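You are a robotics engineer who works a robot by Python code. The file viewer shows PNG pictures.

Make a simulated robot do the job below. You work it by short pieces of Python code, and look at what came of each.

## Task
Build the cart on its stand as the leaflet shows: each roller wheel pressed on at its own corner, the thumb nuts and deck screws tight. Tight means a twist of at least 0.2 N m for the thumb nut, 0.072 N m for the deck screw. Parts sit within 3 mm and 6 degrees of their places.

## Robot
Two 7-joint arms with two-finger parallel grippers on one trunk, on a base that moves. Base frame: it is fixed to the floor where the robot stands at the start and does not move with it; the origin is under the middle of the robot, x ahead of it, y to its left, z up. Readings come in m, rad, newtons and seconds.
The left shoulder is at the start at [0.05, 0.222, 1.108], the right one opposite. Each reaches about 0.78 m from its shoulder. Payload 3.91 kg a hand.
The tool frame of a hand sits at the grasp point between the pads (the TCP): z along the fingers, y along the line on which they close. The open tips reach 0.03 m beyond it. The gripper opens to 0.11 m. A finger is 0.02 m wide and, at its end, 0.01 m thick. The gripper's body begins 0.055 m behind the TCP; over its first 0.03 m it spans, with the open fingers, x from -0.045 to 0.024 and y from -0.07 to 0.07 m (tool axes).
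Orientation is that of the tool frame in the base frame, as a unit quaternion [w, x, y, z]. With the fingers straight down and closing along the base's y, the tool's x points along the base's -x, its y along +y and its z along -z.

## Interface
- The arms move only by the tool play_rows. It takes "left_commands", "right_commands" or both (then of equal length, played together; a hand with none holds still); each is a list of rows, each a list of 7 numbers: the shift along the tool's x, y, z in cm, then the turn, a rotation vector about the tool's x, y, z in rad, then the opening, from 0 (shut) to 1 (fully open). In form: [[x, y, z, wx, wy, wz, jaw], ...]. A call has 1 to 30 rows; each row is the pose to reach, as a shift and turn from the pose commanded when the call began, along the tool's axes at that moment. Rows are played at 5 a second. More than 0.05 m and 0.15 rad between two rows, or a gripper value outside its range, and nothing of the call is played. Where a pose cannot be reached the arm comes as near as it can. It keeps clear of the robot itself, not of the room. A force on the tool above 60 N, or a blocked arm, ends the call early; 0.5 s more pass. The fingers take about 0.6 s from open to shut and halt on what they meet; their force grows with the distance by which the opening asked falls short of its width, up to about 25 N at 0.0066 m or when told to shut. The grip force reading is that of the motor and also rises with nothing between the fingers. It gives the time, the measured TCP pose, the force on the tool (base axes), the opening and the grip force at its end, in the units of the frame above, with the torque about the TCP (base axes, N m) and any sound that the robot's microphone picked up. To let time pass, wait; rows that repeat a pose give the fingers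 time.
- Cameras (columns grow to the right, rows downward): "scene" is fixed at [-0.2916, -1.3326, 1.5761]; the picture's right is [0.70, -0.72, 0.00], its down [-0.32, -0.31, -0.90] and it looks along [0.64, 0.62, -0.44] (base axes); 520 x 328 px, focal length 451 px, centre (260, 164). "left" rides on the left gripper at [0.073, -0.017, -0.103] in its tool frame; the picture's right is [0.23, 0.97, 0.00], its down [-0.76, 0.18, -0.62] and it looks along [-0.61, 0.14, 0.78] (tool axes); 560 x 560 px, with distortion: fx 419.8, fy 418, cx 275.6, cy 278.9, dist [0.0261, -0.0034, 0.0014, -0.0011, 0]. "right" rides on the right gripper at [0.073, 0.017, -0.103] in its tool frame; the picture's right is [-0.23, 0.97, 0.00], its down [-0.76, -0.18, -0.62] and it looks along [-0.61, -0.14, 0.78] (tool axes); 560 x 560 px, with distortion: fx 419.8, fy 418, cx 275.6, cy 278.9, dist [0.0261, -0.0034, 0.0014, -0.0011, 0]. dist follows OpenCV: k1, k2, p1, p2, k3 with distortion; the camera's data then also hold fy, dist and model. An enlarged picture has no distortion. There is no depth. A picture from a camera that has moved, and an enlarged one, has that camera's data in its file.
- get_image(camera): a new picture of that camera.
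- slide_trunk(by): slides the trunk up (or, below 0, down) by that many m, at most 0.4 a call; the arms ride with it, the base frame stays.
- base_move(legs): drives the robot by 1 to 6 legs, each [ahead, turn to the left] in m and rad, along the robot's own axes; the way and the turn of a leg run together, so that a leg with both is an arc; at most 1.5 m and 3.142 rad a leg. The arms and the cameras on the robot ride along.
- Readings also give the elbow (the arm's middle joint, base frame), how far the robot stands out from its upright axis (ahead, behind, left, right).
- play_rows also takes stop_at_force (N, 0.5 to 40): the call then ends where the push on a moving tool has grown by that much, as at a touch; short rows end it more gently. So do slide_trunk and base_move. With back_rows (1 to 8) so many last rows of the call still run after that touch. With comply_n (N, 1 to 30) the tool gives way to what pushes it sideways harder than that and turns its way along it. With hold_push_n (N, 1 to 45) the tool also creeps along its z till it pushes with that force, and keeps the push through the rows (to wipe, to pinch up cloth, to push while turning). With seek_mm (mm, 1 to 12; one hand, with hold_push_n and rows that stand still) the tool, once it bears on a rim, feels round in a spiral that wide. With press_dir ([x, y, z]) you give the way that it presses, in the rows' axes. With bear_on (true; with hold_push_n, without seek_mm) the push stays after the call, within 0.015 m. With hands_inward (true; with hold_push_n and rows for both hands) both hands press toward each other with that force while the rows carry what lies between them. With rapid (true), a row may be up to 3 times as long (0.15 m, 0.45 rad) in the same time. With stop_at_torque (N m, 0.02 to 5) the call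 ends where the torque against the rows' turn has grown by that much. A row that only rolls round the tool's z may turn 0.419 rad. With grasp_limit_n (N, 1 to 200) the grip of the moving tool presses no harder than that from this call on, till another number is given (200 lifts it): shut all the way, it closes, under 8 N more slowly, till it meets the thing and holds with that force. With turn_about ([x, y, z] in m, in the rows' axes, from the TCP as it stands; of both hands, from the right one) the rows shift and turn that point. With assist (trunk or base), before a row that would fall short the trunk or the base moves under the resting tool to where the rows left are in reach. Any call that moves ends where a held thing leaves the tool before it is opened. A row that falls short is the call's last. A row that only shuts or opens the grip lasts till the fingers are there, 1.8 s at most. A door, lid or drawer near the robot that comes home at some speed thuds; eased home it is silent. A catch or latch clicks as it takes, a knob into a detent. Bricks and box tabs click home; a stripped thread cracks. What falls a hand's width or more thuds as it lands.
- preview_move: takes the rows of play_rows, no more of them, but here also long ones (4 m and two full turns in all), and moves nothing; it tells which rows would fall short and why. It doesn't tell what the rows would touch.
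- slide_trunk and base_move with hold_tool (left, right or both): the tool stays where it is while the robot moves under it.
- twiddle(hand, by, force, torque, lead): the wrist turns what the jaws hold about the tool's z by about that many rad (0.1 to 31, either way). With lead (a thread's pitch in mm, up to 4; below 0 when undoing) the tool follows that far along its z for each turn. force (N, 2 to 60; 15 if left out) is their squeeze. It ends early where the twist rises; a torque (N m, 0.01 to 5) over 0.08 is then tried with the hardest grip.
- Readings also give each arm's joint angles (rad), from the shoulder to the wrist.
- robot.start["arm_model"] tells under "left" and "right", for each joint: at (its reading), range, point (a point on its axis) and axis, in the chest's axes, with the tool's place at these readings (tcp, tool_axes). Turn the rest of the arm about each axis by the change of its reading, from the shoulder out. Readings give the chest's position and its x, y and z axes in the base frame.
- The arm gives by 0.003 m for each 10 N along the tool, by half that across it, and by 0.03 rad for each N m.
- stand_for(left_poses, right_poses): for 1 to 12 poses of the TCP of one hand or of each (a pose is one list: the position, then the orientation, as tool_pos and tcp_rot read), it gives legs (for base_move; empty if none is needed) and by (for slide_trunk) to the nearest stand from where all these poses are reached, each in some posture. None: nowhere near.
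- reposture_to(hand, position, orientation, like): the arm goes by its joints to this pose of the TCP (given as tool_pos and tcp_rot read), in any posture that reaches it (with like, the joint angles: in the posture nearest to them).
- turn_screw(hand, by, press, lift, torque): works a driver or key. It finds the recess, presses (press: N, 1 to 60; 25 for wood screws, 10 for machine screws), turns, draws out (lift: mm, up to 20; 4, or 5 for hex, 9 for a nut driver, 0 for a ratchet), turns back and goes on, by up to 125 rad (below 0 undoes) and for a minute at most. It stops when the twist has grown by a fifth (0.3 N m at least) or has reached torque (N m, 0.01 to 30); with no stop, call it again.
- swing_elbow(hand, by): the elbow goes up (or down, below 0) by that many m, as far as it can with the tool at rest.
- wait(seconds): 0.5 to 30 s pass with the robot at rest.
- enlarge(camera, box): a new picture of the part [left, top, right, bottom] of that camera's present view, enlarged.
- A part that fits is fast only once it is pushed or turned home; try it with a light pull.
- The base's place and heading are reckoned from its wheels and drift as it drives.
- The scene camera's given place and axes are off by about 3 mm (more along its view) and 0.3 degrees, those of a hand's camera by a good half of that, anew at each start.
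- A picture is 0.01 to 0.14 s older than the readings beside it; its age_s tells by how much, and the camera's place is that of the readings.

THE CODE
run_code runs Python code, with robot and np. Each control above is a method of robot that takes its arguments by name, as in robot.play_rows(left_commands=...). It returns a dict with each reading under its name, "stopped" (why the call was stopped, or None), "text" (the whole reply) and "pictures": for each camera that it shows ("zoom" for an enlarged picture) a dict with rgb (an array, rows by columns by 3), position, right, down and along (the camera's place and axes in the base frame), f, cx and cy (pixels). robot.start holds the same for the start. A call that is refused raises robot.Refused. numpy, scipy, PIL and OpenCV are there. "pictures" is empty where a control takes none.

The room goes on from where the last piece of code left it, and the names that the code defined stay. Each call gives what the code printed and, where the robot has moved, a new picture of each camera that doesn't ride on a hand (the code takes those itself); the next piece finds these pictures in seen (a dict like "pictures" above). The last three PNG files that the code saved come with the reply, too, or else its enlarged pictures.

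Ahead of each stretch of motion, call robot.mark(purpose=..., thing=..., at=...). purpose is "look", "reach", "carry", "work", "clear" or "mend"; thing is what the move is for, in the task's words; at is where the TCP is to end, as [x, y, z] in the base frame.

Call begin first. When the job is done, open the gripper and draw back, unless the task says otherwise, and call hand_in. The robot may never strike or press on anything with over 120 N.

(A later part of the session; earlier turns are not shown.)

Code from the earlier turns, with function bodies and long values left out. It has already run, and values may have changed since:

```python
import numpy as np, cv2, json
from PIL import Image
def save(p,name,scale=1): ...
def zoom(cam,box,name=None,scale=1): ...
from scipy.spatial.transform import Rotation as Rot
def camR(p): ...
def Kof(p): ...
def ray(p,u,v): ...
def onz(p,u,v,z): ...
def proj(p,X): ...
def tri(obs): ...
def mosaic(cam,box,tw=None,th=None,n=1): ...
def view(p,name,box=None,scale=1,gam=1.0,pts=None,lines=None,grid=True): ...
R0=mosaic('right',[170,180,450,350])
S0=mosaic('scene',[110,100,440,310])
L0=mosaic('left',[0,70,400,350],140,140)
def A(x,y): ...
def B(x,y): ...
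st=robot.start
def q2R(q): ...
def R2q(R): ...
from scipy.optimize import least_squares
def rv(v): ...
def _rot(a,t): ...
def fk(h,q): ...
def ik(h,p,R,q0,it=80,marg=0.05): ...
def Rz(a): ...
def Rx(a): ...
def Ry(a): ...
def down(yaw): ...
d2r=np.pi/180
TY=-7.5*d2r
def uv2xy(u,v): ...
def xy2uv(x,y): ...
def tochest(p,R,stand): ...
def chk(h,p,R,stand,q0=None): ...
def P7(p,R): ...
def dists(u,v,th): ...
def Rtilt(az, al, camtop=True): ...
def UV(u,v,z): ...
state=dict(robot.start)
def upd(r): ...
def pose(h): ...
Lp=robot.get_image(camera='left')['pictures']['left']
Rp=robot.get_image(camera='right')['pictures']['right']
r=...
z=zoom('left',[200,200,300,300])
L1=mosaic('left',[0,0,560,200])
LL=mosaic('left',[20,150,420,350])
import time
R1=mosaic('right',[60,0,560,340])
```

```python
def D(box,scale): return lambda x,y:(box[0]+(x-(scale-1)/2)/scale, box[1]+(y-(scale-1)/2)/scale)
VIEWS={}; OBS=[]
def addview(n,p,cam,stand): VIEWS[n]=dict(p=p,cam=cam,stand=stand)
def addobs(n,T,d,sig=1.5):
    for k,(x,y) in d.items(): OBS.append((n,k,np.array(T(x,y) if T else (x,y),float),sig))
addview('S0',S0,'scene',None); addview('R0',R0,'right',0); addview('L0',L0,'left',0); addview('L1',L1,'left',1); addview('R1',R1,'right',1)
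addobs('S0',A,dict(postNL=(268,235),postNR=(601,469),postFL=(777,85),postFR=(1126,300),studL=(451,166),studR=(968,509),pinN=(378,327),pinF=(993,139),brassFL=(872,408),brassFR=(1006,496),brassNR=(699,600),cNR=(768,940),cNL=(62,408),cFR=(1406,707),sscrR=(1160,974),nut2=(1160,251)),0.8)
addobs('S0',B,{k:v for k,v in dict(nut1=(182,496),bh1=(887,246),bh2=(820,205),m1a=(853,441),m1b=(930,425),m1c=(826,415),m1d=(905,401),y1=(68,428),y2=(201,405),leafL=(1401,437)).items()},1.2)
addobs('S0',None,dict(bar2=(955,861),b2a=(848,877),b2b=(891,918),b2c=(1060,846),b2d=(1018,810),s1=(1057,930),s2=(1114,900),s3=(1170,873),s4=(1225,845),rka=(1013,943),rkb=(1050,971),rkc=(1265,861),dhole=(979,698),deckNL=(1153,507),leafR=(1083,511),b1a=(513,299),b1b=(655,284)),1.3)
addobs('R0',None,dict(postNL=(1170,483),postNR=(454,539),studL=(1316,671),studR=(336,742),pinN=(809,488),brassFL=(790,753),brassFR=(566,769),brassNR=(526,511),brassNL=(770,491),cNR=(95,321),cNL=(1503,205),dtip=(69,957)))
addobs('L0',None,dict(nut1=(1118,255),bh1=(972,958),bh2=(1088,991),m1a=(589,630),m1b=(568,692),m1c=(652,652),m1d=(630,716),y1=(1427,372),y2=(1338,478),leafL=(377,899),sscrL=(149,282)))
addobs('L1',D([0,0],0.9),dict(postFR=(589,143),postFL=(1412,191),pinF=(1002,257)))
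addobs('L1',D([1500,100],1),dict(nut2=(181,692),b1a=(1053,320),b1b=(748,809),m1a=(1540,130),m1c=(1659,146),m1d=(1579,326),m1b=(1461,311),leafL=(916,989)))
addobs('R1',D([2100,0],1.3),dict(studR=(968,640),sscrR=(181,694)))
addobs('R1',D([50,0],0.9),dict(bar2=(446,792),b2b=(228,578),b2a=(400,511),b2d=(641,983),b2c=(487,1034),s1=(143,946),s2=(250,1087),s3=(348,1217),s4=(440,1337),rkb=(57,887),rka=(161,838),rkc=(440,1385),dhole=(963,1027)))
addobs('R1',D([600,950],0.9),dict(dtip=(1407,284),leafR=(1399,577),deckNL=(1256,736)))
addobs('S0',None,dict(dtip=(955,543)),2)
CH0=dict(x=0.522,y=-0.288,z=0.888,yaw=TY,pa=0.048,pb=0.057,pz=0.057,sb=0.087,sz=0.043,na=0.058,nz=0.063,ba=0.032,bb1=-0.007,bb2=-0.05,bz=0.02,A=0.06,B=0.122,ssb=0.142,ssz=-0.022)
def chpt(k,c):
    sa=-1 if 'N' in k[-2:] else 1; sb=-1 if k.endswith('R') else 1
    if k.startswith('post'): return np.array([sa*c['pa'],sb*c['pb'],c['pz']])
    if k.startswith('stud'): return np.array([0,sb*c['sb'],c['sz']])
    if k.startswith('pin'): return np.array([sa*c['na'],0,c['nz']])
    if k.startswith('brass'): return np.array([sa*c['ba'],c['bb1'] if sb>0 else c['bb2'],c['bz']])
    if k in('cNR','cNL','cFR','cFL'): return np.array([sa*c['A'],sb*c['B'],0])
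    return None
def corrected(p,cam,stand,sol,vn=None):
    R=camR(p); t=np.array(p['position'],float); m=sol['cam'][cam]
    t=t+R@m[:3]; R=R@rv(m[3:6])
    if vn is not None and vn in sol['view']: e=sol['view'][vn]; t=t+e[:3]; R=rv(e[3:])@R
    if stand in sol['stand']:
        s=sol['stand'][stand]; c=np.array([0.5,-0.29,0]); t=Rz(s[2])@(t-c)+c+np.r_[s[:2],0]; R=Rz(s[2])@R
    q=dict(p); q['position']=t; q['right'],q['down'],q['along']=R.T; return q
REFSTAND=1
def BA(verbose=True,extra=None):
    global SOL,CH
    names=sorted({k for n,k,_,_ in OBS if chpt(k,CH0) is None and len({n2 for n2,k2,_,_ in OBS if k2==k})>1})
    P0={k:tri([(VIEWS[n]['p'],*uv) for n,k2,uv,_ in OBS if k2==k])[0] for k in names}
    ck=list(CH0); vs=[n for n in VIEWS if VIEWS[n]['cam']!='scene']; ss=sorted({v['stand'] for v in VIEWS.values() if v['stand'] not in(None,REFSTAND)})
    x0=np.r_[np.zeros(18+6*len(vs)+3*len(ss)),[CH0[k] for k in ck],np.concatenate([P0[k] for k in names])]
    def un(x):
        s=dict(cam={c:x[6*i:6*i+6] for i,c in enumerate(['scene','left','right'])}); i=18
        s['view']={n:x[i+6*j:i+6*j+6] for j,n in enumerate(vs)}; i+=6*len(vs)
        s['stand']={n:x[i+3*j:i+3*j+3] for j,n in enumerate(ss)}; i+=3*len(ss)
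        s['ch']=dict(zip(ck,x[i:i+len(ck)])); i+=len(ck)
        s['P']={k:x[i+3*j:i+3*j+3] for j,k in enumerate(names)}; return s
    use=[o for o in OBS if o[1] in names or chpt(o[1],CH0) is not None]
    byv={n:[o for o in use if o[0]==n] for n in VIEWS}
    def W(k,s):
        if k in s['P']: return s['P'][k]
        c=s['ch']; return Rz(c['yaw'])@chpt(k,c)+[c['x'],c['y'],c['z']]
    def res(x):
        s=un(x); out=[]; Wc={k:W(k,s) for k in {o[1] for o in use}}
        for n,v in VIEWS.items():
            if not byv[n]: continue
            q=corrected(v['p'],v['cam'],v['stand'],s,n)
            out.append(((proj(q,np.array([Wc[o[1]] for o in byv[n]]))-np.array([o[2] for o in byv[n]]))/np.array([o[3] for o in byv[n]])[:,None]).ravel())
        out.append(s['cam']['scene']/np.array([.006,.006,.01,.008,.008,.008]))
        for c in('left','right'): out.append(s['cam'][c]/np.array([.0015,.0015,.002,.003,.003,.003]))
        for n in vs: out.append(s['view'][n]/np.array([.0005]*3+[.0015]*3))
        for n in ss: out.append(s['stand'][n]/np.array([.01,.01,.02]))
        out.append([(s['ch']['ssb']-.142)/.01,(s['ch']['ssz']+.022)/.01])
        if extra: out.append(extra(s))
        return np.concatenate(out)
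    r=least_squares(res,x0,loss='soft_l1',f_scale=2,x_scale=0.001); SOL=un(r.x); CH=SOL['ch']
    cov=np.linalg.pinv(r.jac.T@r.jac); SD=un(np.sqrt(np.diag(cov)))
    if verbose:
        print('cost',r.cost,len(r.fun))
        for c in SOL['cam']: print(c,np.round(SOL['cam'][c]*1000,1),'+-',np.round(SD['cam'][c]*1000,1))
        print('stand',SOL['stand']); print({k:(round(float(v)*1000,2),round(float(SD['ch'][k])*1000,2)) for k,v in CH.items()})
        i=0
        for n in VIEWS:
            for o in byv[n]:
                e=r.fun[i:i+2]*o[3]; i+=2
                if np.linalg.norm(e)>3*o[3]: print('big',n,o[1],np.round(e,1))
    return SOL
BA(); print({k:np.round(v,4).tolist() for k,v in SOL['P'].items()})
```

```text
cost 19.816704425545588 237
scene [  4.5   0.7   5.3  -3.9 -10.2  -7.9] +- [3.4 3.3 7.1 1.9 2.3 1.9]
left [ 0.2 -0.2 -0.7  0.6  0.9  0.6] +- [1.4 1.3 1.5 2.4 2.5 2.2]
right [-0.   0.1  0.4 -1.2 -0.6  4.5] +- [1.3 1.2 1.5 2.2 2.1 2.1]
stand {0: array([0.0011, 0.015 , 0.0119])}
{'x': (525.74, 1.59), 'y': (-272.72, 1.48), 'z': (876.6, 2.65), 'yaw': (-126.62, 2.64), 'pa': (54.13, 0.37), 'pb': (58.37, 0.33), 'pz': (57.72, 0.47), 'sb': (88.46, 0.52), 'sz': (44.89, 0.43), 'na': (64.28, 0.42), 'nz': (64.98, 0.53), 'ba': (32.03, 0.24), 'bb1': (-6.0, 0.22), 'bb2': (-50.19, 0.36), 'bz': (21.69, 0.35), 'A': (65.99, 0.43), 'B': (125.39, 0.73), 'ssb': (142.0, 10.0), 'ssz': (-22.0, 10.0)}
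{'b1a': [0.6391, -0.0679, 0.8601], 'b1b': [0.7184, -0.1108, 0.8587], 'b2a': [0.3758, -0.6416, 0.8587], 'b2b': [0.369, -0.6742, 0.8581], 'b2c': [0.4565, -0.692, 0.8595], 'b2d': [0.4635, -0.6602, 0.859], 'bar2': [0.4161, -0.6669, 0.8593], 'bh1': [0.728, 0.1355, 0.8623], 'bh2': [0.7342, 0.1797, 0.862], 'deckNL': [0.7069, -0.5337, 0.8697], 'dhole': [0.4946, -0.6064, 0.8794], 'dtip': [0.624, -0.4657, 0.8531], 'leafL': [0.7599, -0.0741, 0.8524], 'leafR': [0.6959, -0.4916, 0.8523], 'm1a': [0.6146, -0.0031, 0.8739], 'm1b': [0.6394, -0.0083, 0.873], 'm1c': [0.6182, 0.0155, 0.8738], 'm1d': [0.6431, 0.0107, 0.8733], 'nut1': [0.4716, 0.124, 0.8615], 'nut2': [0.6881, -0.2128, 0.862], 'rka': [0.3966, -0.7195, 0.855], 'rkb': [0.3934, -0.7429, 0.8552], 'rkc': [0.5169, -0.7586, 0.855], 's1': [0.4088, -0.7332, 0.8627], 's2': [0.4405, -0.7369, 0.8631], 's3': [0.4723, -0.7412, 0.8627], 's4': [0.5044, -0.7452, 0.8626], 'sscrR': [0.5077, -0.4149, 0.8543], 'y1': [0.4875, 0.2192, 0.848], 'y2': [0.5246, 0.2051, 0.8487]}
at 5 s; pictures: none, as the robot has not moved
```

```python
def CV(n):
    v=VIEWS[n]; return corrected(v['p'],v['cam'],v['stand'],SOL,n)
def chT(c=None):
    c=c or CH; return np.array([c['x'],c['y'],c['z']]),Rz(c['yaw'])
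def C2W(P,c=None):
    o,R=chT(c); return np.asarray(P,float)@R.T+o
def W2C(P,c=None):
    o,R=chT(c); return (np.asarray(P,float)-o)@R
def ortho(p,o,R,ar,br,z=0,res=8,name=None,gam=0.7,step=5,marks=None,polys=None):
    # plane z (mm) of frame (o,R); picture up = +a (frame x), left = +b (frame y); res px per mm
    Hh=int((ar[1]-ar[0])*res); Ww=int((br[1]-br[0])*res)
    aa=ar[1]-np.arange(Hh)/res; bb=br[1]-np.arange(Ww)/res
    G=np.stack([np.repeat(aa[:,None],Ww,1),np.repeat(bb[None],Hh,0),np.full((Hh,Ww),float(z))],-1)/1000
    q=proj(p,G.reshape(-1,3)@R.T+o).reshape(Hh,Ww,2).astype(np.float32)
    im=cv2.remap(np.ascontiguousarray(p['rgb']).astype(np.uint8),q[...,0],q[...,1],cv2.INTER_CUBIC)
    raw=im.copy(); im=np.ascontiguousarray((255*(im/255.)**gam).astype(np.uint8))
    px=lambda a,b:((br[1]-b)*res,(ar[1]-a)*res)
    for a in range(int(np.ceil(ar[0]/step))*step,int(ar[1])+1,step):
        for b_ in range(int(np.ceil(br[0]/step))*step,int(br[1])+1,step):
            x,y=px(a,b_); x=int(round(x));y=int(round(y))
            if 0<=x<Ww and 0<=y<Hh: im[y,max(x-1,0):x+2]=(255,255,0); im[max(y-1,0):y+2,x]=(255,255,0)
    for a in range(int(np.ceil(ar[0]/step/2))*step*2,int(ar[1])+1,step*2): cv2.putText(im,str(a),(2,int(px(a,0)[1])+4),0,0.4,(255,255,0),1)
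    for b_ in range(int(np.ceil(br[0]/step/2))*step*2,int(br[1])+1,step*2): cv2.putText(im,str(b_),(int(px(0,b_)[0])-10,12),0,0.4,(255,255,0),1)
    for (a,b_,rad) in (marks or []):
        x,y=px(a,b_); cv2.circle(im,(int(x*16),int(y*16)),int(rad*res*16),(255,0,255),1,cv2.LINE_AA,4)
    for L in (polys or []):
        cv2.polylines(im,[np.int32([np.array(px(*v))*16 for v in L])],True,(255,0,255),1,cv2.LINE_AA,4)
    if name: Image.fromarray(im).save(name)
    return raw,(lambda x,y:np.array([ar[1]-y/res,br[1]-x/res,z]))
o,R=chT()
ortho(CV('R0'),o,R,(-70,70),(-130,130),z=3,res=7,name='a.png')
ortho(CV('R1'),o,R,(-70,70),(-130,-60),z=3,res=7,name='b.png')
ortho(CV('L1'),np.array([0.6307,0.0131,0.8735]),Rz(78.9*d2r-np.pi/2),(-30,30),(-65,35),z=0,res=8,name='c.png');
```

```text
at 5 s; pictures: a.png, b.png, c.png
```

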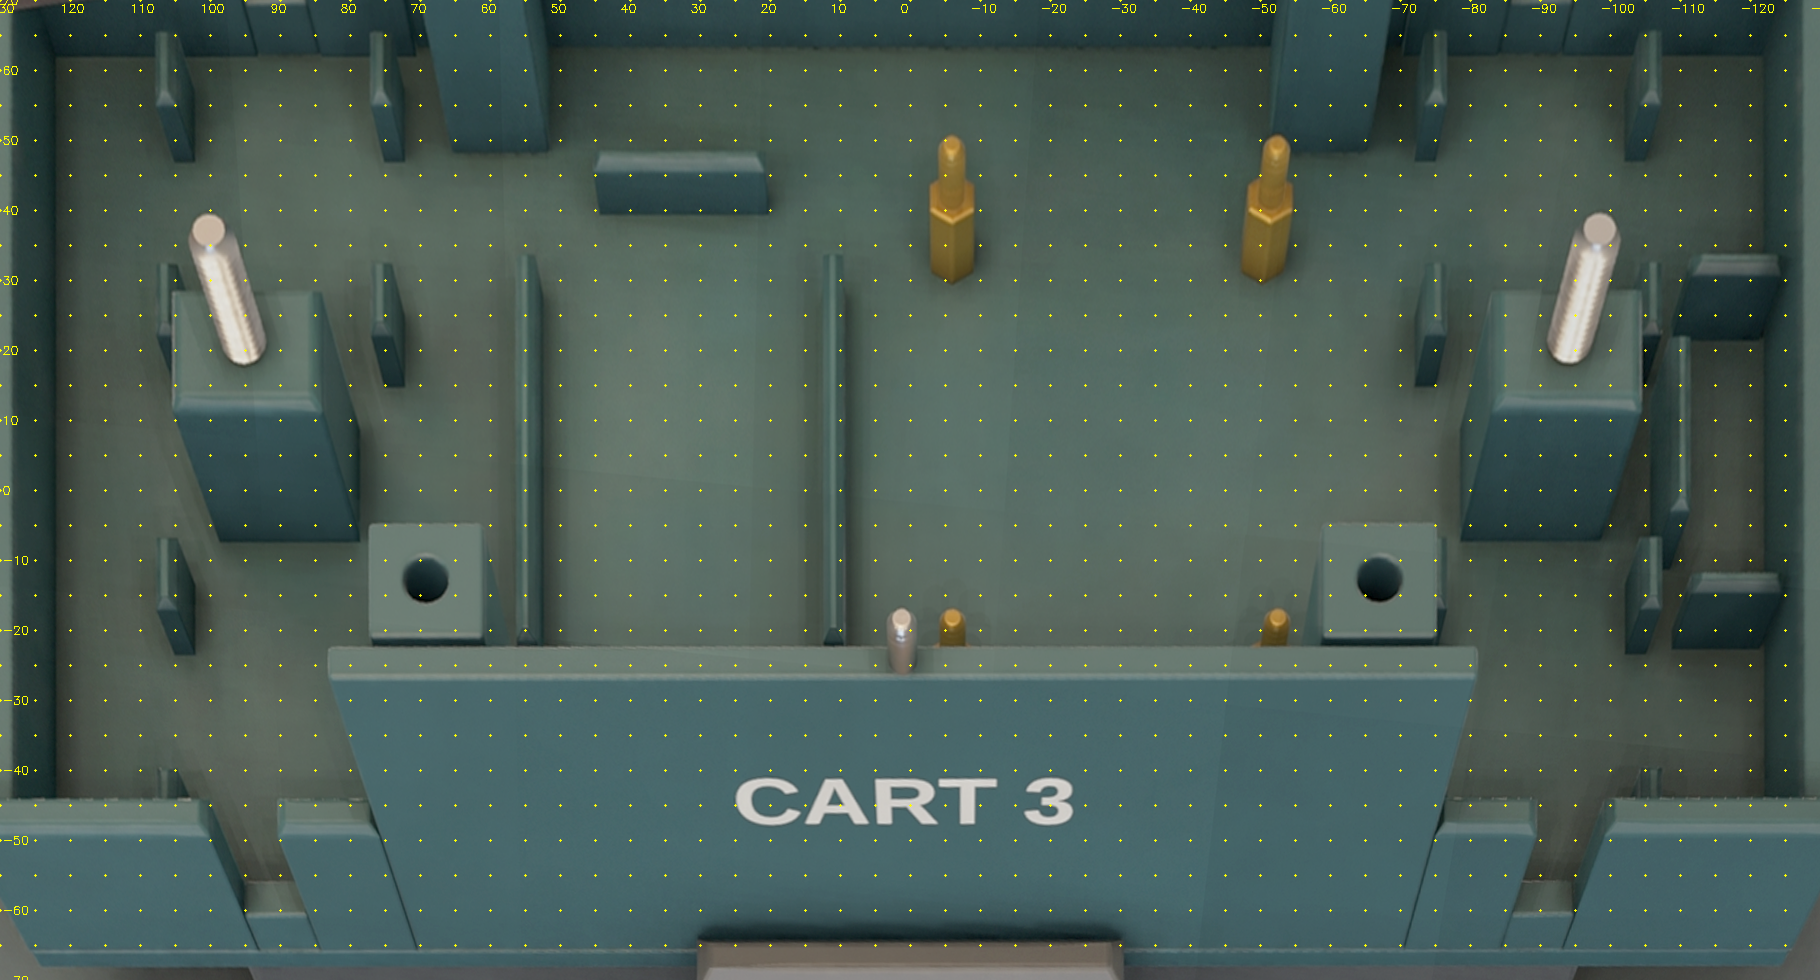

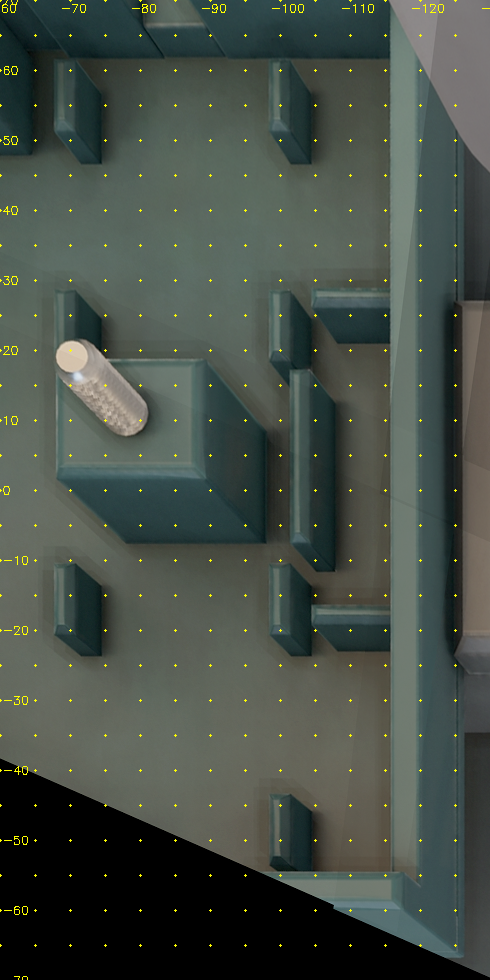

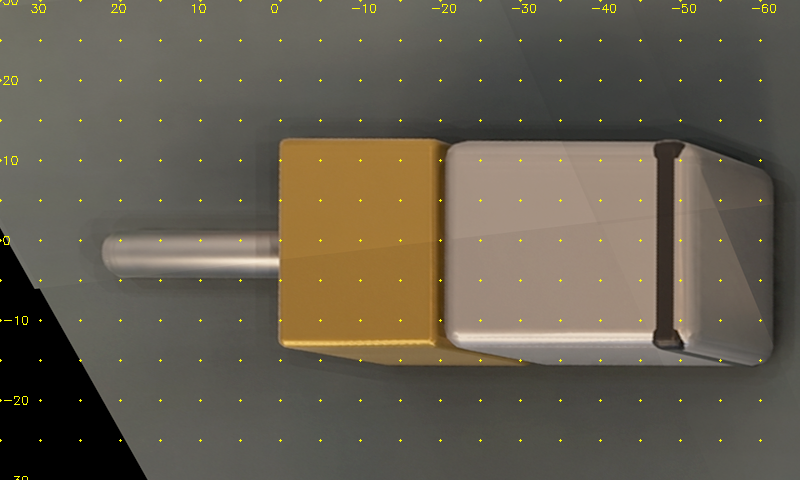

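```python
from scipy.spatial.transform import Slerp
def ang(Ra,Rb): return float(np.linalg.norm(Rot.from_matrix(Ra.T@Rb).as_rotvec()))
JAW={'left':1.0,'right':1.0}
EST={h:pose(h) for h in('left','right')}
def plan(h,wps,v=0.04,w=0.13,sm=2.0,start=None,n=None):
    # wps: (pos,R,gap_m or None[,v]); returns list of (p,R,jaw) per row
    p0,R0_=start or EST[h]; P=[np.array(p0,float)];Q=[R0_];J=[JAW[h]];T=[0.]
    for wp in wps:
        p=np.array(wp[0],float) if wp[0] is not None else P[-1]; R=wp[1] if wp[1] is not None else Q[-1]
        j=J[-1] if len(wp)<3 or wp[2] is None else float(np.clip(wp[2]/0.11,0,1)); vv=wp[3] if len(wp)>3 else v
        T.append(T[-1]+max(np.linalg.norm(p-P[-1])/vv,ang(Q[-1],R)/w,abs(j-J[-1])/0.3,0.05)); P.append(p);Q.append(R);J.append(j)
    N=int(np.ceil(T[-1]+sm-1e-6)); N=max(N,n or 1); T=np.array(T)*(N-sm)/T[-1]
    sl=Slerp(T,Rot.from_matrix(Q)); P=np.array(P); out=[]
    for k in range(1,N+1):
        ts=np.clip(k-sm*np.linspace(0,1,21),0,T[-1])
        p=np.array([np.interp(ts,T,P[:,i]).mean() for i in range(3)]); R=sl(ts).mean().as_matrix(); j=float(np.interp(ts,T,J).mean())
        out.append((p,R,j))
    return out
def torows(h,path,start=None):
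    p0,R0_=start or EST[h]
    return [[float(x) for x in np.r_[R0_.T@(p-p0)*100,Rot.from_matrix(R0_.T@R).as_rotvec(),np.clip(j,0,1)]] for p,R,j in path]
def prev(h,wps,**k):
    path=plan(h,wps,**k); rows=torows(h,path)
    if len(rows)>30: rows=[rows[i] for i in np.linspace(0,len(rows)-1,30).round().astype(int)]
    r=robot.preview_move(**{h+'_commands':rows}); print(len(path),'rows:',r['text']); return r
def brief(r,hs):
    for h in hs:
        print(f"t={r['time']} {h} pos",r[h+'_tool_pos'],'gap',r[h+'_finger_gap'],'grip',r[h+'_finger_force'],'F',r[h+'_ft_force'],'T',r[h+'_torque'],'q',np.round(r[h+'_joint angles'],2).tolist())
    known=('time','left_','right_','trunk travel','robot x','stands out','chest ')
    ex=[l for l in r['text'].split('\n') if not l.startswith(known)]
    if ex: print('  >>',' | '.join(ex))
LOG=[]
def play(paths,quiet=False,**kw):
    N=max(len(p) for p in paths.values())
    paths={h:p+[p[-1]]*(N-len(p)) for h,p in paths.items()}
    nch=int(np.ceil(N/30)); cuts=np.linspace(0,N,nch+1).round().astype(int)
    for a,b_ in zip(cuts[:-1],cuts[1:]):
        r=upd(robot.play_rows(**{h+'_commands':torows(h,p[a:b_]) for h,p in paths.items()},**kw))
        for h,p in paths.items():
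            JAW[h]=p[b_-1][2]; m=pose(h); tgt=p[b_-1]
            dp=m[0]-tgt[0]; dr=Rot.from_matrix(m[1]@tgt[1].T).as_rotvec(); LOG.append((h,tgt,m))
            if r['stopped'] or kw.get('hold_push_n') or kw.get('comply_n') or np.linalg.norm(dp)>0.004: EST[h]=m
            else: EST[h]=(tgt[0],tgt[1])
            if not quiet and b_==N or r['stopped']: print(h,'err mm',np.round(dp*1000,1),'mrad',np.round(dr*1000,1))
        if r['stopped']: print('STOPPED',r['stopped']); break
    if not quiet: brief(r,paths.keys())
    return r
def go(h,wps,v=0.04,w=0.13,sm=2.0,**kw): return play({h:plan(h,wps,v,w,sm)},**kw)
def mark(purpose,thing,at): robot.mark(purpose=purpose,thing=thing,at=[round(float(x),4) for x in at])
ZT=0.849
m1yaw=78.9*d2r; m1face=np.array([0.6307,0.0131,0]); m1g=m1face-0.0307*np.array([np.cos(m1yaw),np.sin(m1yaw),0])
print(m1g)
prev('left',[(m1g+[0,0,ZT+0.125],down(m1yaw),0.05)])
FL_=mosaic('left',[40,120,520,300]); 
view(FL_,'a.png',[150,80,650,500],2,gam=0.6); view(FL_,'b.png',[2130,520,2630,940],2,gam=0.6)
```

```text
[ 0.6248 -0.017   0.    ]
15 rows: every row is in reach
at 5 s; pictures: scene, a.png, b.png
```

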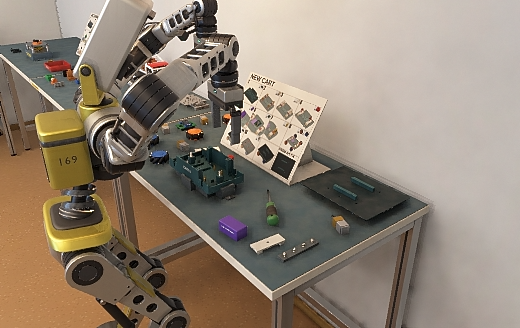

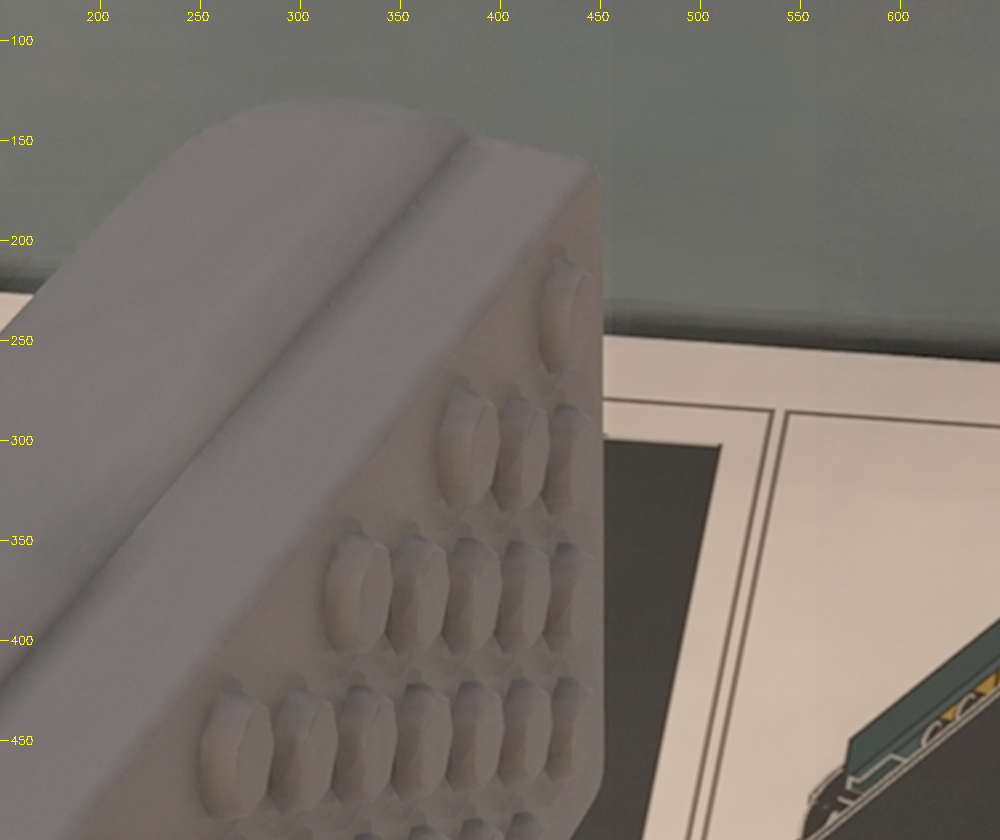

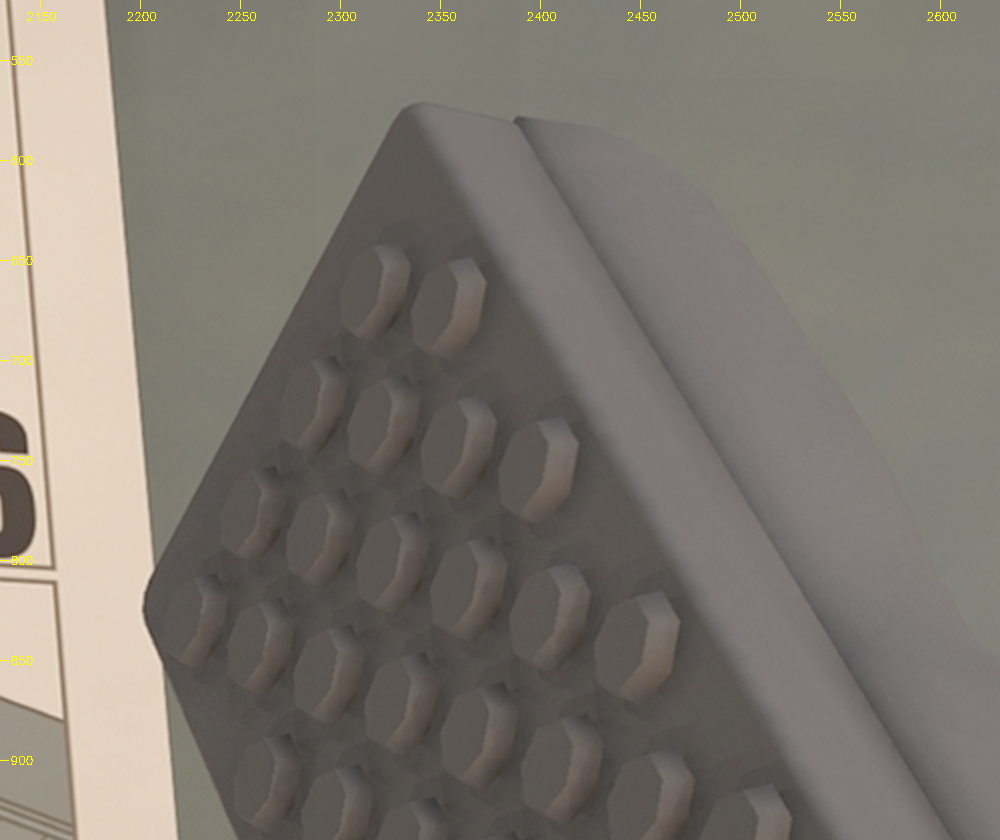

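```python
def nominal(h):
    s=-1 if h=='left' else 1
    al_=np.array([-0.6077,-s*0.1415,0.7815]); al_/=np.linalg.norm(al_); r_=np.cross([0,0,1.],al_); r_*=np.sign(r_[1])/np.linalg.norm(r_)
    return np.array([0.0725,s*0.0169,-0.1033]),np.array([r_,np.cross(al_,r_),al_]).T
print(nominal('left')[1].T)
def intool(p,h,mount=None):
    t,R=mount or nominal(h); q=dict(p); q['position']=t; q['right'],q['down'],q['along']=R.T; return q
def onplane(p,u,v,n,d):
    o,r=ray(p,u,v); n=np.array(n,float); return o+r*(d-o@n)/(r@n)
Ta=D([150,80],2);Tb=D([2130,520],2)
FING={'left':[(FL_,Ta(603,163),(1,-1)),(FL_,Ta(603,787),(-1,-1)),(FL_,Tb(411,95),(1,1)),(FL_,Tb(139,603),(-1,1))]}
for p,uv,(sx,sy) in FING['left']: print(onplane(intool(p,'left'),*uv,[0,1,0],sy*0.0553)*1000, onplane(intool(p,'left'),*uv,[0,0,1],0.03)*1000)
FR_=mosaic('right',[60,120,520,300]); 
view(FR_,'a.png',[150,500,650,940],2,gam=0.6); view(FR_,'b.png',[2080,70,2580,510],2,gam=0.6)
```

```text
[[ 0.2268  0.9739 -0.    ]
 [-0.7611  0.1772 -0.6239]
 [-0.6077  0.1415  0.7815]]
[ 10.6782 -55.3     29.9648] [ 10.6619 -55.3101  30.    ]
[ -8.6222 -55.3     29.8007] [ -8.7437 -55.3575  30.    ]
[11.439  55.3    28.4187] [10.7059 56.1667 30.    ]
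[-7.8728 55.3    28.4865] [-8.7958 56.1292 30.    ]
at 5 s; pictures: a.png, b.png
```

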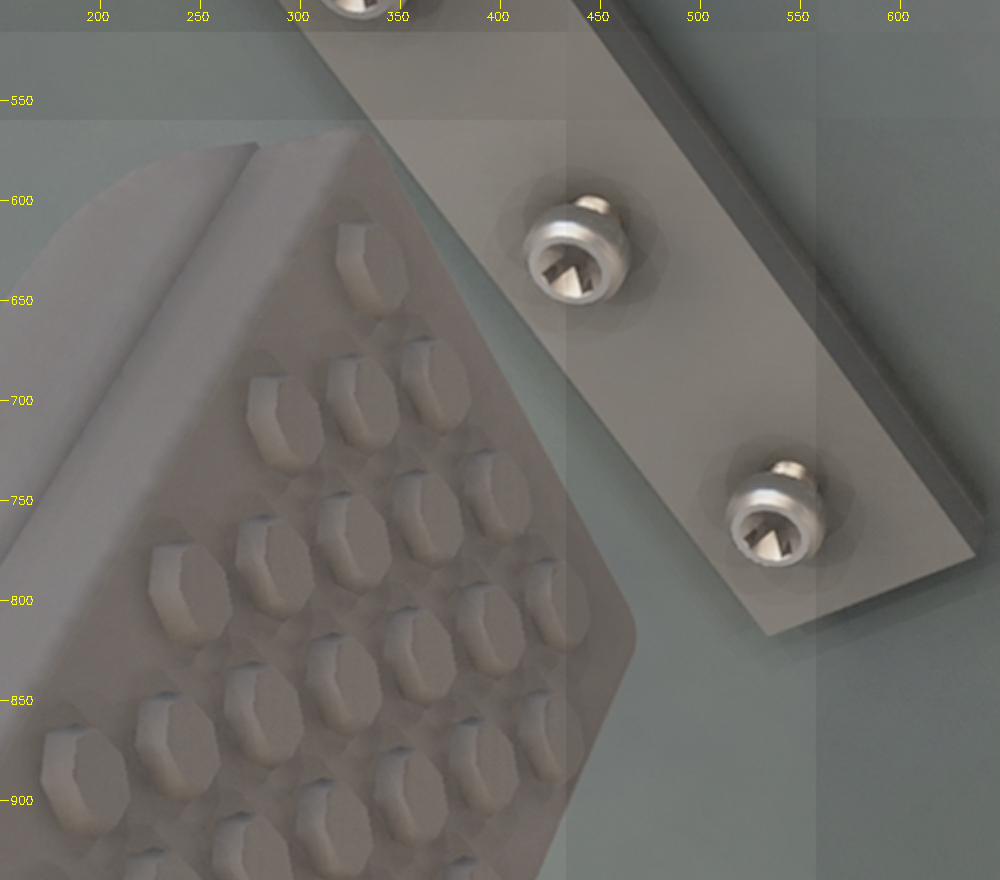

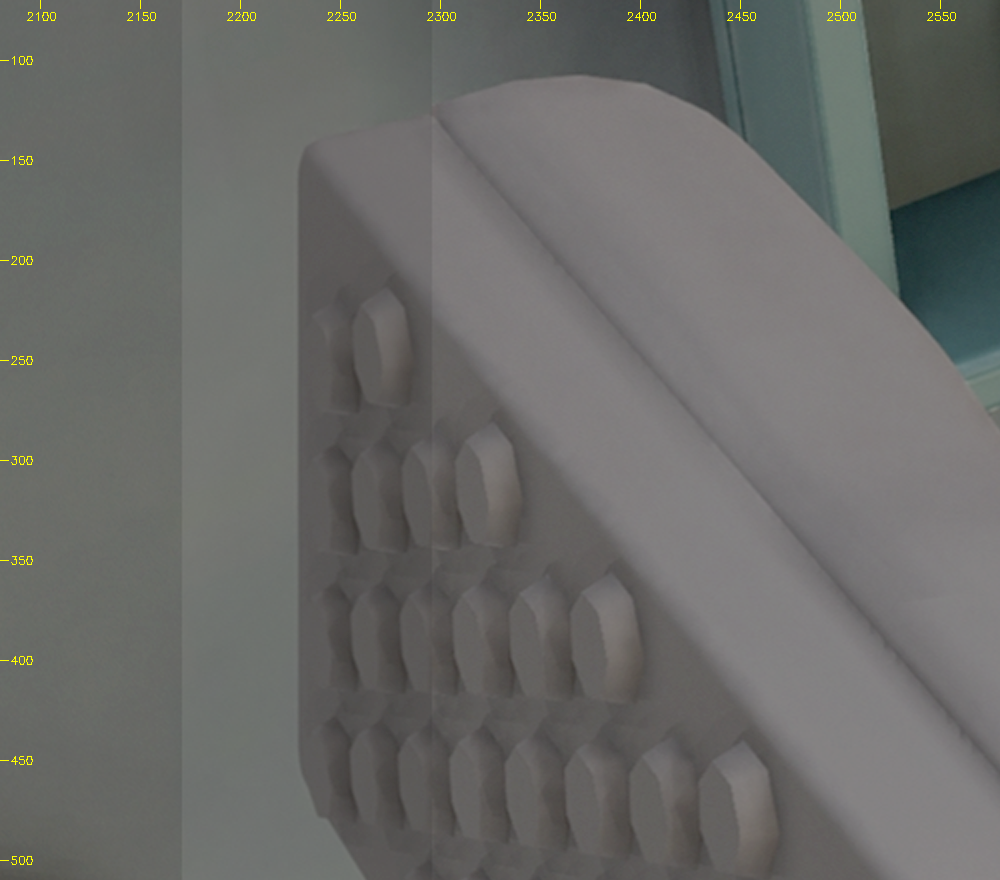

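```python
Ta=D([150,500],2);Tb=D([2080,70],2)
FING['right']=[(FR_,Ta(364,120),(1,-1)),(FR_,Ta(640,633),(-1,-1)),(FR_,Tb(299,143),(1,1)),(FR_,Tb(299,768),(-1,1))]
for p,uv,(sx,sy) in FING['right']: print(onplane(intool(p,'right'),*uv,[0,0,1],0.03)*1000)
VIEWS['R0']['tool']=(np.array(st['right_tool_pos']),q2R(st['right_tcp_rot'])); VIEWS['L0']['tool']=(np.array(st['left_tool_pos']),q2R(st['left_tcp_rot']))
VIEWS['R1']['tool']=pose('right'); VIEWS['L1']['tool']=pose('left')
STAND=1
def snap(n,h,box=(0,0,560,380),tw=140):
    p=mosaic(h,box,tw,tw); addview(n,p,h,STAND); VIEWS[n]['tool']=pose(h); VIEWS[n]['est']=EST[h]
    t,R=pose(h); print(n,'mount',np.round(R.T@(p['position']-t)*1000,1),np.round(Rot.from_matrix(nominal(h)[1].T@R.T@camR(p)).as_rotvec()*1000,1)); return p
mark('reach','motor',m1g+[0,0,ZT+0.044])
r=go('left',[(m1g+[0,0,ZT+0.125],down(m1yaw),0.045)])
print(r['pictures'].keys())
p=snap('L2','left'); view(p,'a.png',gam=0.75,scale=0.7)
```

```text
[ 11.2759 -56.3262  30.    ]
[ -8.3527 -56.2587  30.    ]
[11.7174 55.6665 30.    ]
[-7.5239 55.7444 30.    ]
left err mm [-0.9 -1.4  0.2] mrad [4.4 1.  4. ]
t=9.1 left pos [0.6239, -0.0184, 0.9742] gap 0.0451 grip 0.1 F [0.3, -0.3, -0.9] T [-0.03, -0.03, 0.0] q [2.1, 1.2, -1.97, 2.15, -1.36, 1.56, -0.55]
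  >> left joints allow a turn about the tool's z of: [2.443, -3.491]
dict_keys([])
L2 mount [  70.2  -19.5 -103.7] [ 3.1 -2.1 -0.7]
at 9 s; pictures: scene, a.png
```

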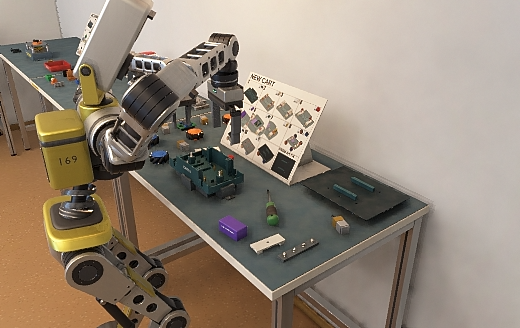

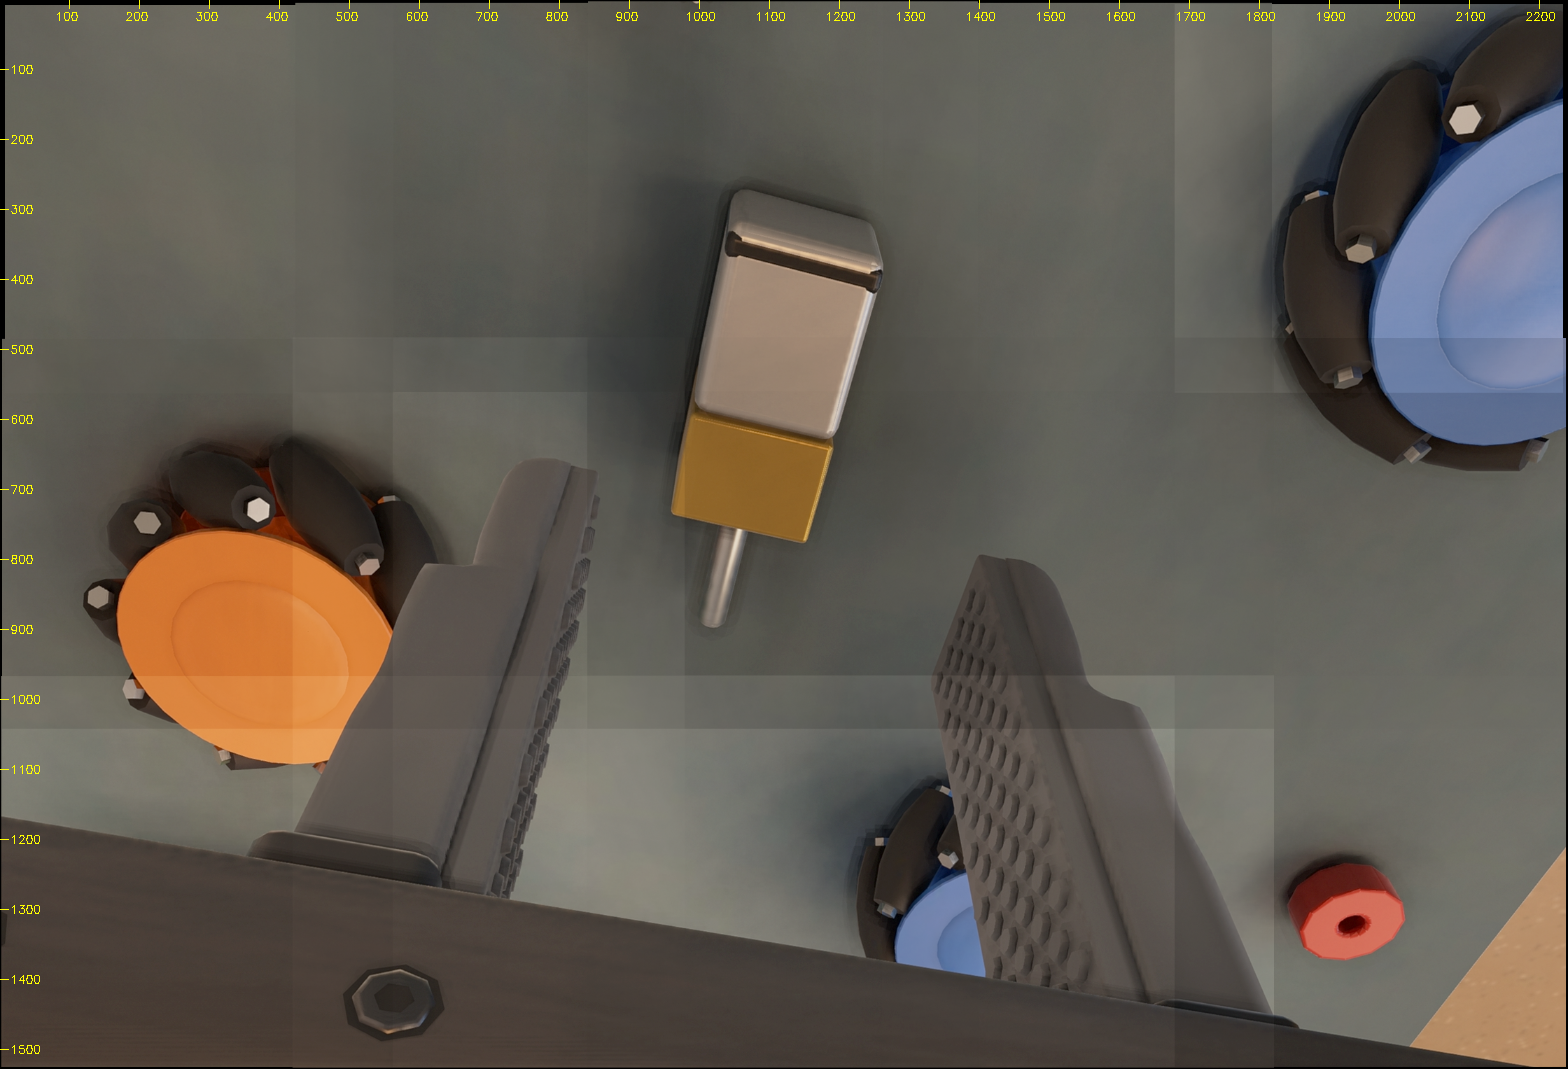

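```python
r=robot.preview_move(left_commands=[[0,0,0,0,0,0,0.41]]); print(r.keys())
T7=D([0,0],0.7)
addobs('L2',T7,dict(m1c=(807,542),m1d=(672,513),m1a=(832,443),m1b=(690,410),nut1=(1353,924)))
CAPS={}
def addcaps(n,T,pts,z=0.873):
    q=corrected(VIEWS[n]['p'],VIEWS[n]['cam'],VIEWS[n]['stand'],SOL,n)
    for xy in pts:
        uv=T(*xy) if T else xy; X=onz(q,*uv,z); k=[k for k in CAPS if np.linalg.norm(CAPS[k]-X)<0.007]
        if k: k=k[0]
        else: k='cap%d'%len(CAPS); CAPS[k]=X
        OBS.append((n,k,np.array(uv,float),1.8)); print(n,k,X)
addcaps('L0',None,[(654,866),(617,901),(623,947),(717,861),(772,886),(798,932),(538,140),(596,215),(598,297),(546,348),(456,109),(378,139),(354,213),(1039,477),(1105,510),(1132,572),(1108,631),(967,488),(922,540),(927,603),(975,650)])
addcaps('L1',D([1500,100],1),[(1565,688),(1471,797),(1461,908),(1532,974),(1652,964),(1692,636)])
addcaps('L2',T7,[(258,510),(147,523),(98,597),(133,690),(368,566),(1464,120),(1359,250),(1348,377),(1417,452),(948,858),(887,909)])
```

```text
dict_keys(['stopped', 'text', 'every row is in reach', 'pictures'])
L0 cap0 [0.703 0.023 0.873]
L0 cap1 [0.7215 0.012  0.873 ]
L0 cap2 [0.7424 0.0154 0.873 ]
L0 cap3 [0.6958 0.0432 0.873 ]
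L0 cap4 [0.7023 0.0623 0.873 ]
L0 cap5 [0.7208 0.0735 0.873 ]
L0 cap6 [ 0.4745 -0.0237  0.873 ]
L0 cap7 [ 0.4897 -0.0086  0.873 ]
L0 cap8 [ 0.5111 -0.0069  0.873 ]
L0 cap9 [ 0.5285 -0.0195  0.873 ]
L0 cap10 [ 0.4719 -0.0435  0.873 ]
L0 cap11 [ 0.4837 -0.0622  0.873 ]
L0 cap12 [ 0.5039 -0.0684  0.873 ]
L0 cap13 [0.5337 0.1167 0.873 ]
L0 cap14 [0.5392 0.1373 0.873 ]
L0 cap15 [0.5568 0.1498 0.873 ]
L0 cap16 [0.578  0.1479 0.873 ]
L0 cap17 [0.5419 0.0977 0.873 ]
L0 cap18 [0.5612 0.0883 0.873 ]
L0 cap19 [0.5815 0.0934 0.873 ]
L0 cap20 [0.5941 0.1104 0.873 ]
L1 cap0 [0.7013 0.0245 0.873 ]
L1 cap1 [0.7198 0.0133 0.873 ]
L1 cap2 [0.7408 0.0167 0.873 ]
L1 cap21 [0.755 0.033 0.873]
L1 cap22 [0.7546 0.0546 0.873 ]
L1 cap3 [0.6939 0.0435 0.873 ]
L2 cap1 [0.7218 0.0098 0.873 ]
L2 cap2 [0.7434 0.0132 0.873 ]
L2 cap21 [0.7576 0.0297 0.873 ]
L2 cap22 [0.7573 0.0517 0.873 ]
L2 cap0 [0.7033 0.0208 0.873 ]
L2 cap23 [ 0.5223 -0.0625  0.873 ]
L2 cap24 [ 0.5318 -0.0433  0.873 ]
L2 cap9 [ 0.5265 -0.0227  0.873 ]
L2 cap8 [ 0.5093 -0.0097  0.873 ]
L2 cap19 [0.5811 0.0922 0.873 ]
L2 cap20 [0.5937 0.1094 0.873 ]
at 9 s; pictures: scene
```

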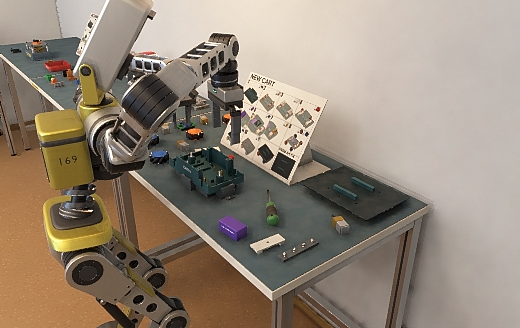

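```python
def rvf(v):
    t=np.sqrt(v[0]*v[0]+v[1]*v[1]+v[2]*v[2]); return np.eye(3) if t<1e-12 else _rot(np.asarray(v)/t,t)
def lg(R):
    w=np.array([R[2,1]-R[1,2],R[0,2]-R[2,0],R[1,0]-R[0,1]])/2; s=np.linalg.norm(w)
    return w if s<1e-9 else w*np.arctan2(s,(np.trace(R)-1)/2)/s
def solve(V,F,it=8,verbose=False):
    names=list(V); idx={}; n=0
    for k in names: V[k]=np.array(V[k],float).ravel(); idx[k]=slice(n,n+len(V[k])); n+=len(V[k])
    for _ in range(it):
        Hh=np.zeros((n,n)); g=np.zeros(n); cost=0
        for f,vs,rob,tag in F:
            a=[V[k] for k in vs]; r=np.ravel(f(*a)); J=[]
            for i,k in enumerate(vs):
                for j in range(len(a[i])):
                    b_=list(a); b_[i]=a[i].copy(); b_[i][j]+=1e-6; J.append((np.ravel(f(*b_))-r)/1e-6)
            J=np.array(J).T; w=np.ones(len(r))
            if rob: w=1/np.sqrt(1+(r/2.5)**2)
            ii=np.concatenate([np.arange(n)[idx[k]] for k in vs])
            Hh[np.ix_(ii,ii)]+=J.T@(J*w[:,None]); g[ii]+=J.T@(w*r); cost+=(w*r*r).sum()
        dx=-np.linalg.solve(Hh+1e-3*np.eye(n),g)
        for k in names: V[k]=V[k]+dx[idx[k]]
        if np.abs(dx).max()<2e-6: break
    sd=np.sqrt(np.diag(np.linalg.inv(Hh+1e-3*np.eye(n))))
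    return {k:sd[idx[k]] for k in names},cost
NOM={h:nominal(h) for h in('left','right')}
def mountof(h,m): t,R=NOM[h]; return t+m[:3],R@rvf(m[3:6])
CC=np.array([0.5,-0.29,0])
def st2ref(s,t,R): Q=rvf([0,0,s[2]]); return Q@(t-CC)+CC+np.array([s[0],s[1],0]),Q@R
def pj(t,R,p,X): c=(X-t)@R; return c[...,:2]/c[...,2:]*p['f']+np.array([p['cx'],p['cy']])
CK=['pa','pb','pz','sb','sz','na','nz','ba','bb1','bb2','bz','A','B']
VV={}
ST,SR=0.0007,0.002
def BA2(verbose=True,fix=None):
    global CH,SD
    F=[]; V={}
    def var(k,x0): V[k]=VV.get(k,np.array(x0,float))
    var('scene',np.zeros(6)); F.append((lambda m:m/np.array([.004,.004,.008,.006,.006,.006]),['scene'],0,'pr'))
    var('ch',[CH['x'],CH['y'],CH['z'],CH['yaw']]); var('dims',[CH[k] for k in CK]); var('fing',[0.0097,0.0553,0.030])
    F.append((lambda f:(f-[0.0097,0.0553,0.030])/[.0004,.0003,.0003],['fing'],0,'pr'))
    for h in('left','right'):
        var('M'+h,np.zeros(6)); var('G'+h,np.zeros(6))
        F.append((lambda m,g:np.r_[(m-g)/np.array([.0015]*3+[.003]*3),g/np.array([.001]*3+[.002]*3)],['M'+h,'G'+h],0,'pr'))
        for p,uv,(sx,sy) in FING[h]:
            F.append((lambda m,f,h=h,p=p,uv=uv,sx=sx,sy=sy:(pj(*mountof(h,m),p,f*[sx,sy,1])-uv)/3,['M'+h,'fing'],1,'fing'+h))
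    cnt={}
    for n,k,_,_ in OBS: cnt.setdefault(k,set()).add(n)
    for n,v in VIEWS.items():
        if v['cam']=='scene': continue
        h=v['cam']; s='S%s'%v['stand']
        if s not in V:
            var(s,np.zeros(3)); F.append((lambda x,sg=(1e-6 if v['stand']==1 else 0.02):x/sg,[s],0,'pr'))
        var('T'+n,np.zeros(6)); t0,R0_=v['tool']; tp=np.array(v['p']['position']); Rp_=camR(v['p'])
        def f(e,g,h=h,t0=t0,R0_=R0_,tp=tp,Rp_=Rp_):
            t=t0+e[:3]; R=rvf(e[3:])@R0_; tm,Rm=mountof(h,g)
            return np.r_[e[:3]/ST,e[3:]/SR,(t+R@tm-tp)/ST,lg(R@Rm@Rp_.T)/SR]
        F.append((f,['T'+n,'G'+h],1,'pose'+n))
    for n,k,uv,sig in OBS:
        if n not in VIEWS: continue
        v=VIEWS[n]; p=v['p']; isch=chpt(k,CH0) is not None
        if not isch:
            if len(cnt[k])<2: continue
            if 'P'+k not in V: var('P'+k,tri([(VIEWS[n2]['p'],*u2) for n2,k2,u2,_ in OBS if k2==k and n2 in VIEWS])[0])
            pv=['P'+k]; X=lambda P:P
        else:
            pv=['ch','dims']; X=lambda c,d,k=k:rvf([0,0,c[3]])@chpt(k,dict(zip(CK,d)))+c[:3]
        if v['cam']=='scene':
            t0=np.array(p['position']); R0_=camR(p)
            F.append((lambda m,*a,t0=t0,R0_=R0_,p=p,uv=uv,sig=sig,X=X:(pj(t0+R0_@m[:3],R0_@rvf(m[3:]),p,X(*a))-uv)/sig,['scene']+pv,1,n+':'+k))
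        else:
            h=v['cam']; t0,R0_=v['tool']
            def f(e,m,s,*a,h=h,t0=t0,R0_=R0_,p=p,uv=uv,sig=sig,X=X):
                t,R=st2ref(s,t0+e[:3],rvf(e[3:])@R0_); tm,Rm=mountof(h,m); return (pj(t+R@tm,R@Rm,p,X(*a))-uv)/sig
            F.append((f,['T'+n,'M'+h,'S%s'%v['stand']]+pv,1,n+':'+k))
    SD,cost=solve(V,F); VV.update(V)
    CH=dict(CH); CH.update(zip(['x','y','z','yaw'],V['ch'])); CH.update(zip(CK,V['dims']))
    if verbose:
        print('cost',round(cost,1),'factors',len(F))
        for k in V:
            if k[0] in 'MGS' or k in('scene','ch','dims','fing'): print(k,np.round(V[k]*1000,2),'+-',np.round(SD[k]*1000,1))
        for f,vs,rob,tag in F:
            r=f(*[V[k] for k in vs])
            if tag.startswith('pose') and verbose>1: print(tag,np.round(r*np.array([ST]*3+[SR]*3+[ST]*3+[SR]*3)*1000,1))
            elif np.abs(r).max()>3: print('big',tag,np.round(r,1))
def toolof(n):
    # best tool pose of view n, in that stand's reading frame
    v=VIEWS[n]; t0,R0_=v['tool']
    if 'T'+n in VV: e=VV['T'+n]; return t0+e[:3],rvf(e[3:])@R0_
    tm,Rm=mountof(v['cam'],VV['G'+v['cam']]); R1_=camR(v['p'])@Rm.T; R=rvf(lg(R1_@R0_.T)/2)@R0_
    return (t0+np.array(v['p']['position'])-R@tm)/2,R
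def withpose(p,t,R): q=dict(p); q['position']=t; q['right'],q['down'],q['along']=R.T; return q
def CV(n):
    v=VIEWS[n]; p=v['p']
    if v['cam']=='scene': m=VV['scene']; return withpose(p,np.array(p['position'])+camR(p)@m[:3],camR(p)@rvf(m[3:]))
    t,R=st2ref(VV.get('S%s'%v['stand'],np.zeros(3)),*toolof(n)); tm,Rm=mountof(v['cam'],VV['M'+v['cam']]); return withpose(p,t+R@tm,R@Rm)
def TV(n):
    v=VIEWS[n]; return withpose(v['p'],*mountof(v['cam'],VV['M'+v['cam']]))
t=time.time(); BA2(2); print(time.time()-t)
print({k:VV['P'+k] for k in('m1a','m1b','m1c','m1d','y1','nut1','dtip')})
```

```text
cost 87.4 factors 142
scene [ 3.98 -0.67 12.4  -4.03 -9.25 -7.65] +- [2.  2.4 3.5 1.6 1.3 1.5]
ch [ 526.75 -274.49  878.44 -127.53] +- [0.5 0.5 1.1 1.7]
dims [ 53.8   58.01  57.38  87.93  44.61  63.88  64.58  31.84  -5.96 -49.88  21.54  65.6  124.64] +- [0.2 0.2 0.3 0.3 0.4 0.2 0.4 0.2 0.2 0.2 0.3 0.3 0.3]
fing [ 9.66 55.51 29.94] +- [0.1 0.2 0.3]
Mleft [-1.34 -0.08  0.41  0.98 -1.43 -0.36] +- [0.4 0.3 0.6 1.9 1.8 1.2]
Gleft [-0.8   0.13 -0.48  0.64 -0.55 -0.3 ] +- [0.5 0.5 0.5 1.2 1.2 1.2]
Mright [-2.18  0.07  1.1  -1.16 -0.46  5.13] +- [0.4 0.4 0.6 2.1 2.  1.2]
Gright [-0.28  0.08  0.54 -0.24 -0.15  0.44] +- [0.5 0.5 0.5 1.4 1.4 1.3]
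S0 [ 2.51 12.47 11.46] +- [0.9 0.8 1.7]
S1 [-0.  0. -0.] +- [0. 0. 0.]
poseR0 [ 0.2  0.1  0.1 -1.8  0.5  1.3 -0.2  0.1 -0.2  0.8 -0.2 -0.7]
poseL0 [ 0.1  0.2  0.5  0.   0.4 -0.8 -0.1 -0.5 -0.3 -1.4  0.6  0.6]
poseL1 [-0.1 -0.3  0.4 -1.3 -0.8  1.4 -0.2 -0.8  0.2  0.  -0.5 -0.7]
poseR1 [-0.4  0.6 -0.3  1.7 -1.2 -2.   0.4 -0.3  0.3  0.1 -0.2 -0.6]
poseL2 [ 1.6  0.8 -0.5 -1.6 -0.1 -0.7 -1.4  0.  -0.3  0.8  1.4  0. ]
1.5736989974975586
{'m1a': array([ 0.6149, -0.0076,  0.876 ]), 'm1b': array([ 0.6398, -0.0124,  0.8748]), 'm1c': array([0.6184, 0.0111, 0.8764]), 'm1d': array([0.6433, 0.0066, 0.8756]), 'y1': array([0.4887, 0.2131, 0.8506]), 'nut1': array([0.4729, 0.1189, 0.8641]), 'dtip': array([ 0.6245, -0.4664,  0.8548])}
at 9 s; pictures: none, as the robot has not moved
```

```python
ZT=0.8505
def rect(a0,a1,b0,b1): return [(a0,b0),(a1,b0),(a1,b1),(a0,b1)]
def dirv(y): return np.array([np.cos(y),np.sin(y),0])
m1yaw=79.5*d2r; m1face=np.array([0.6309,0.0089,ZT+0.025])
ortho(CV('L2'),m1face,Rz(m1yaw),(-62,35),(-25,25),res=8,name='a.png',polys=[rect(-52,0,-12.5,12.5)])
print(toolof('L2')[0],EST['left'][0],lg(toolof('L2')[1]@EST['left'][1].T))
```

```text
[ 0.6255 -0.0176  0.9737] [ 0.6248 -0.017   0.974 ] [0.0027 0.0009 0.0033]
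at 9 s; pictures: a.png
```

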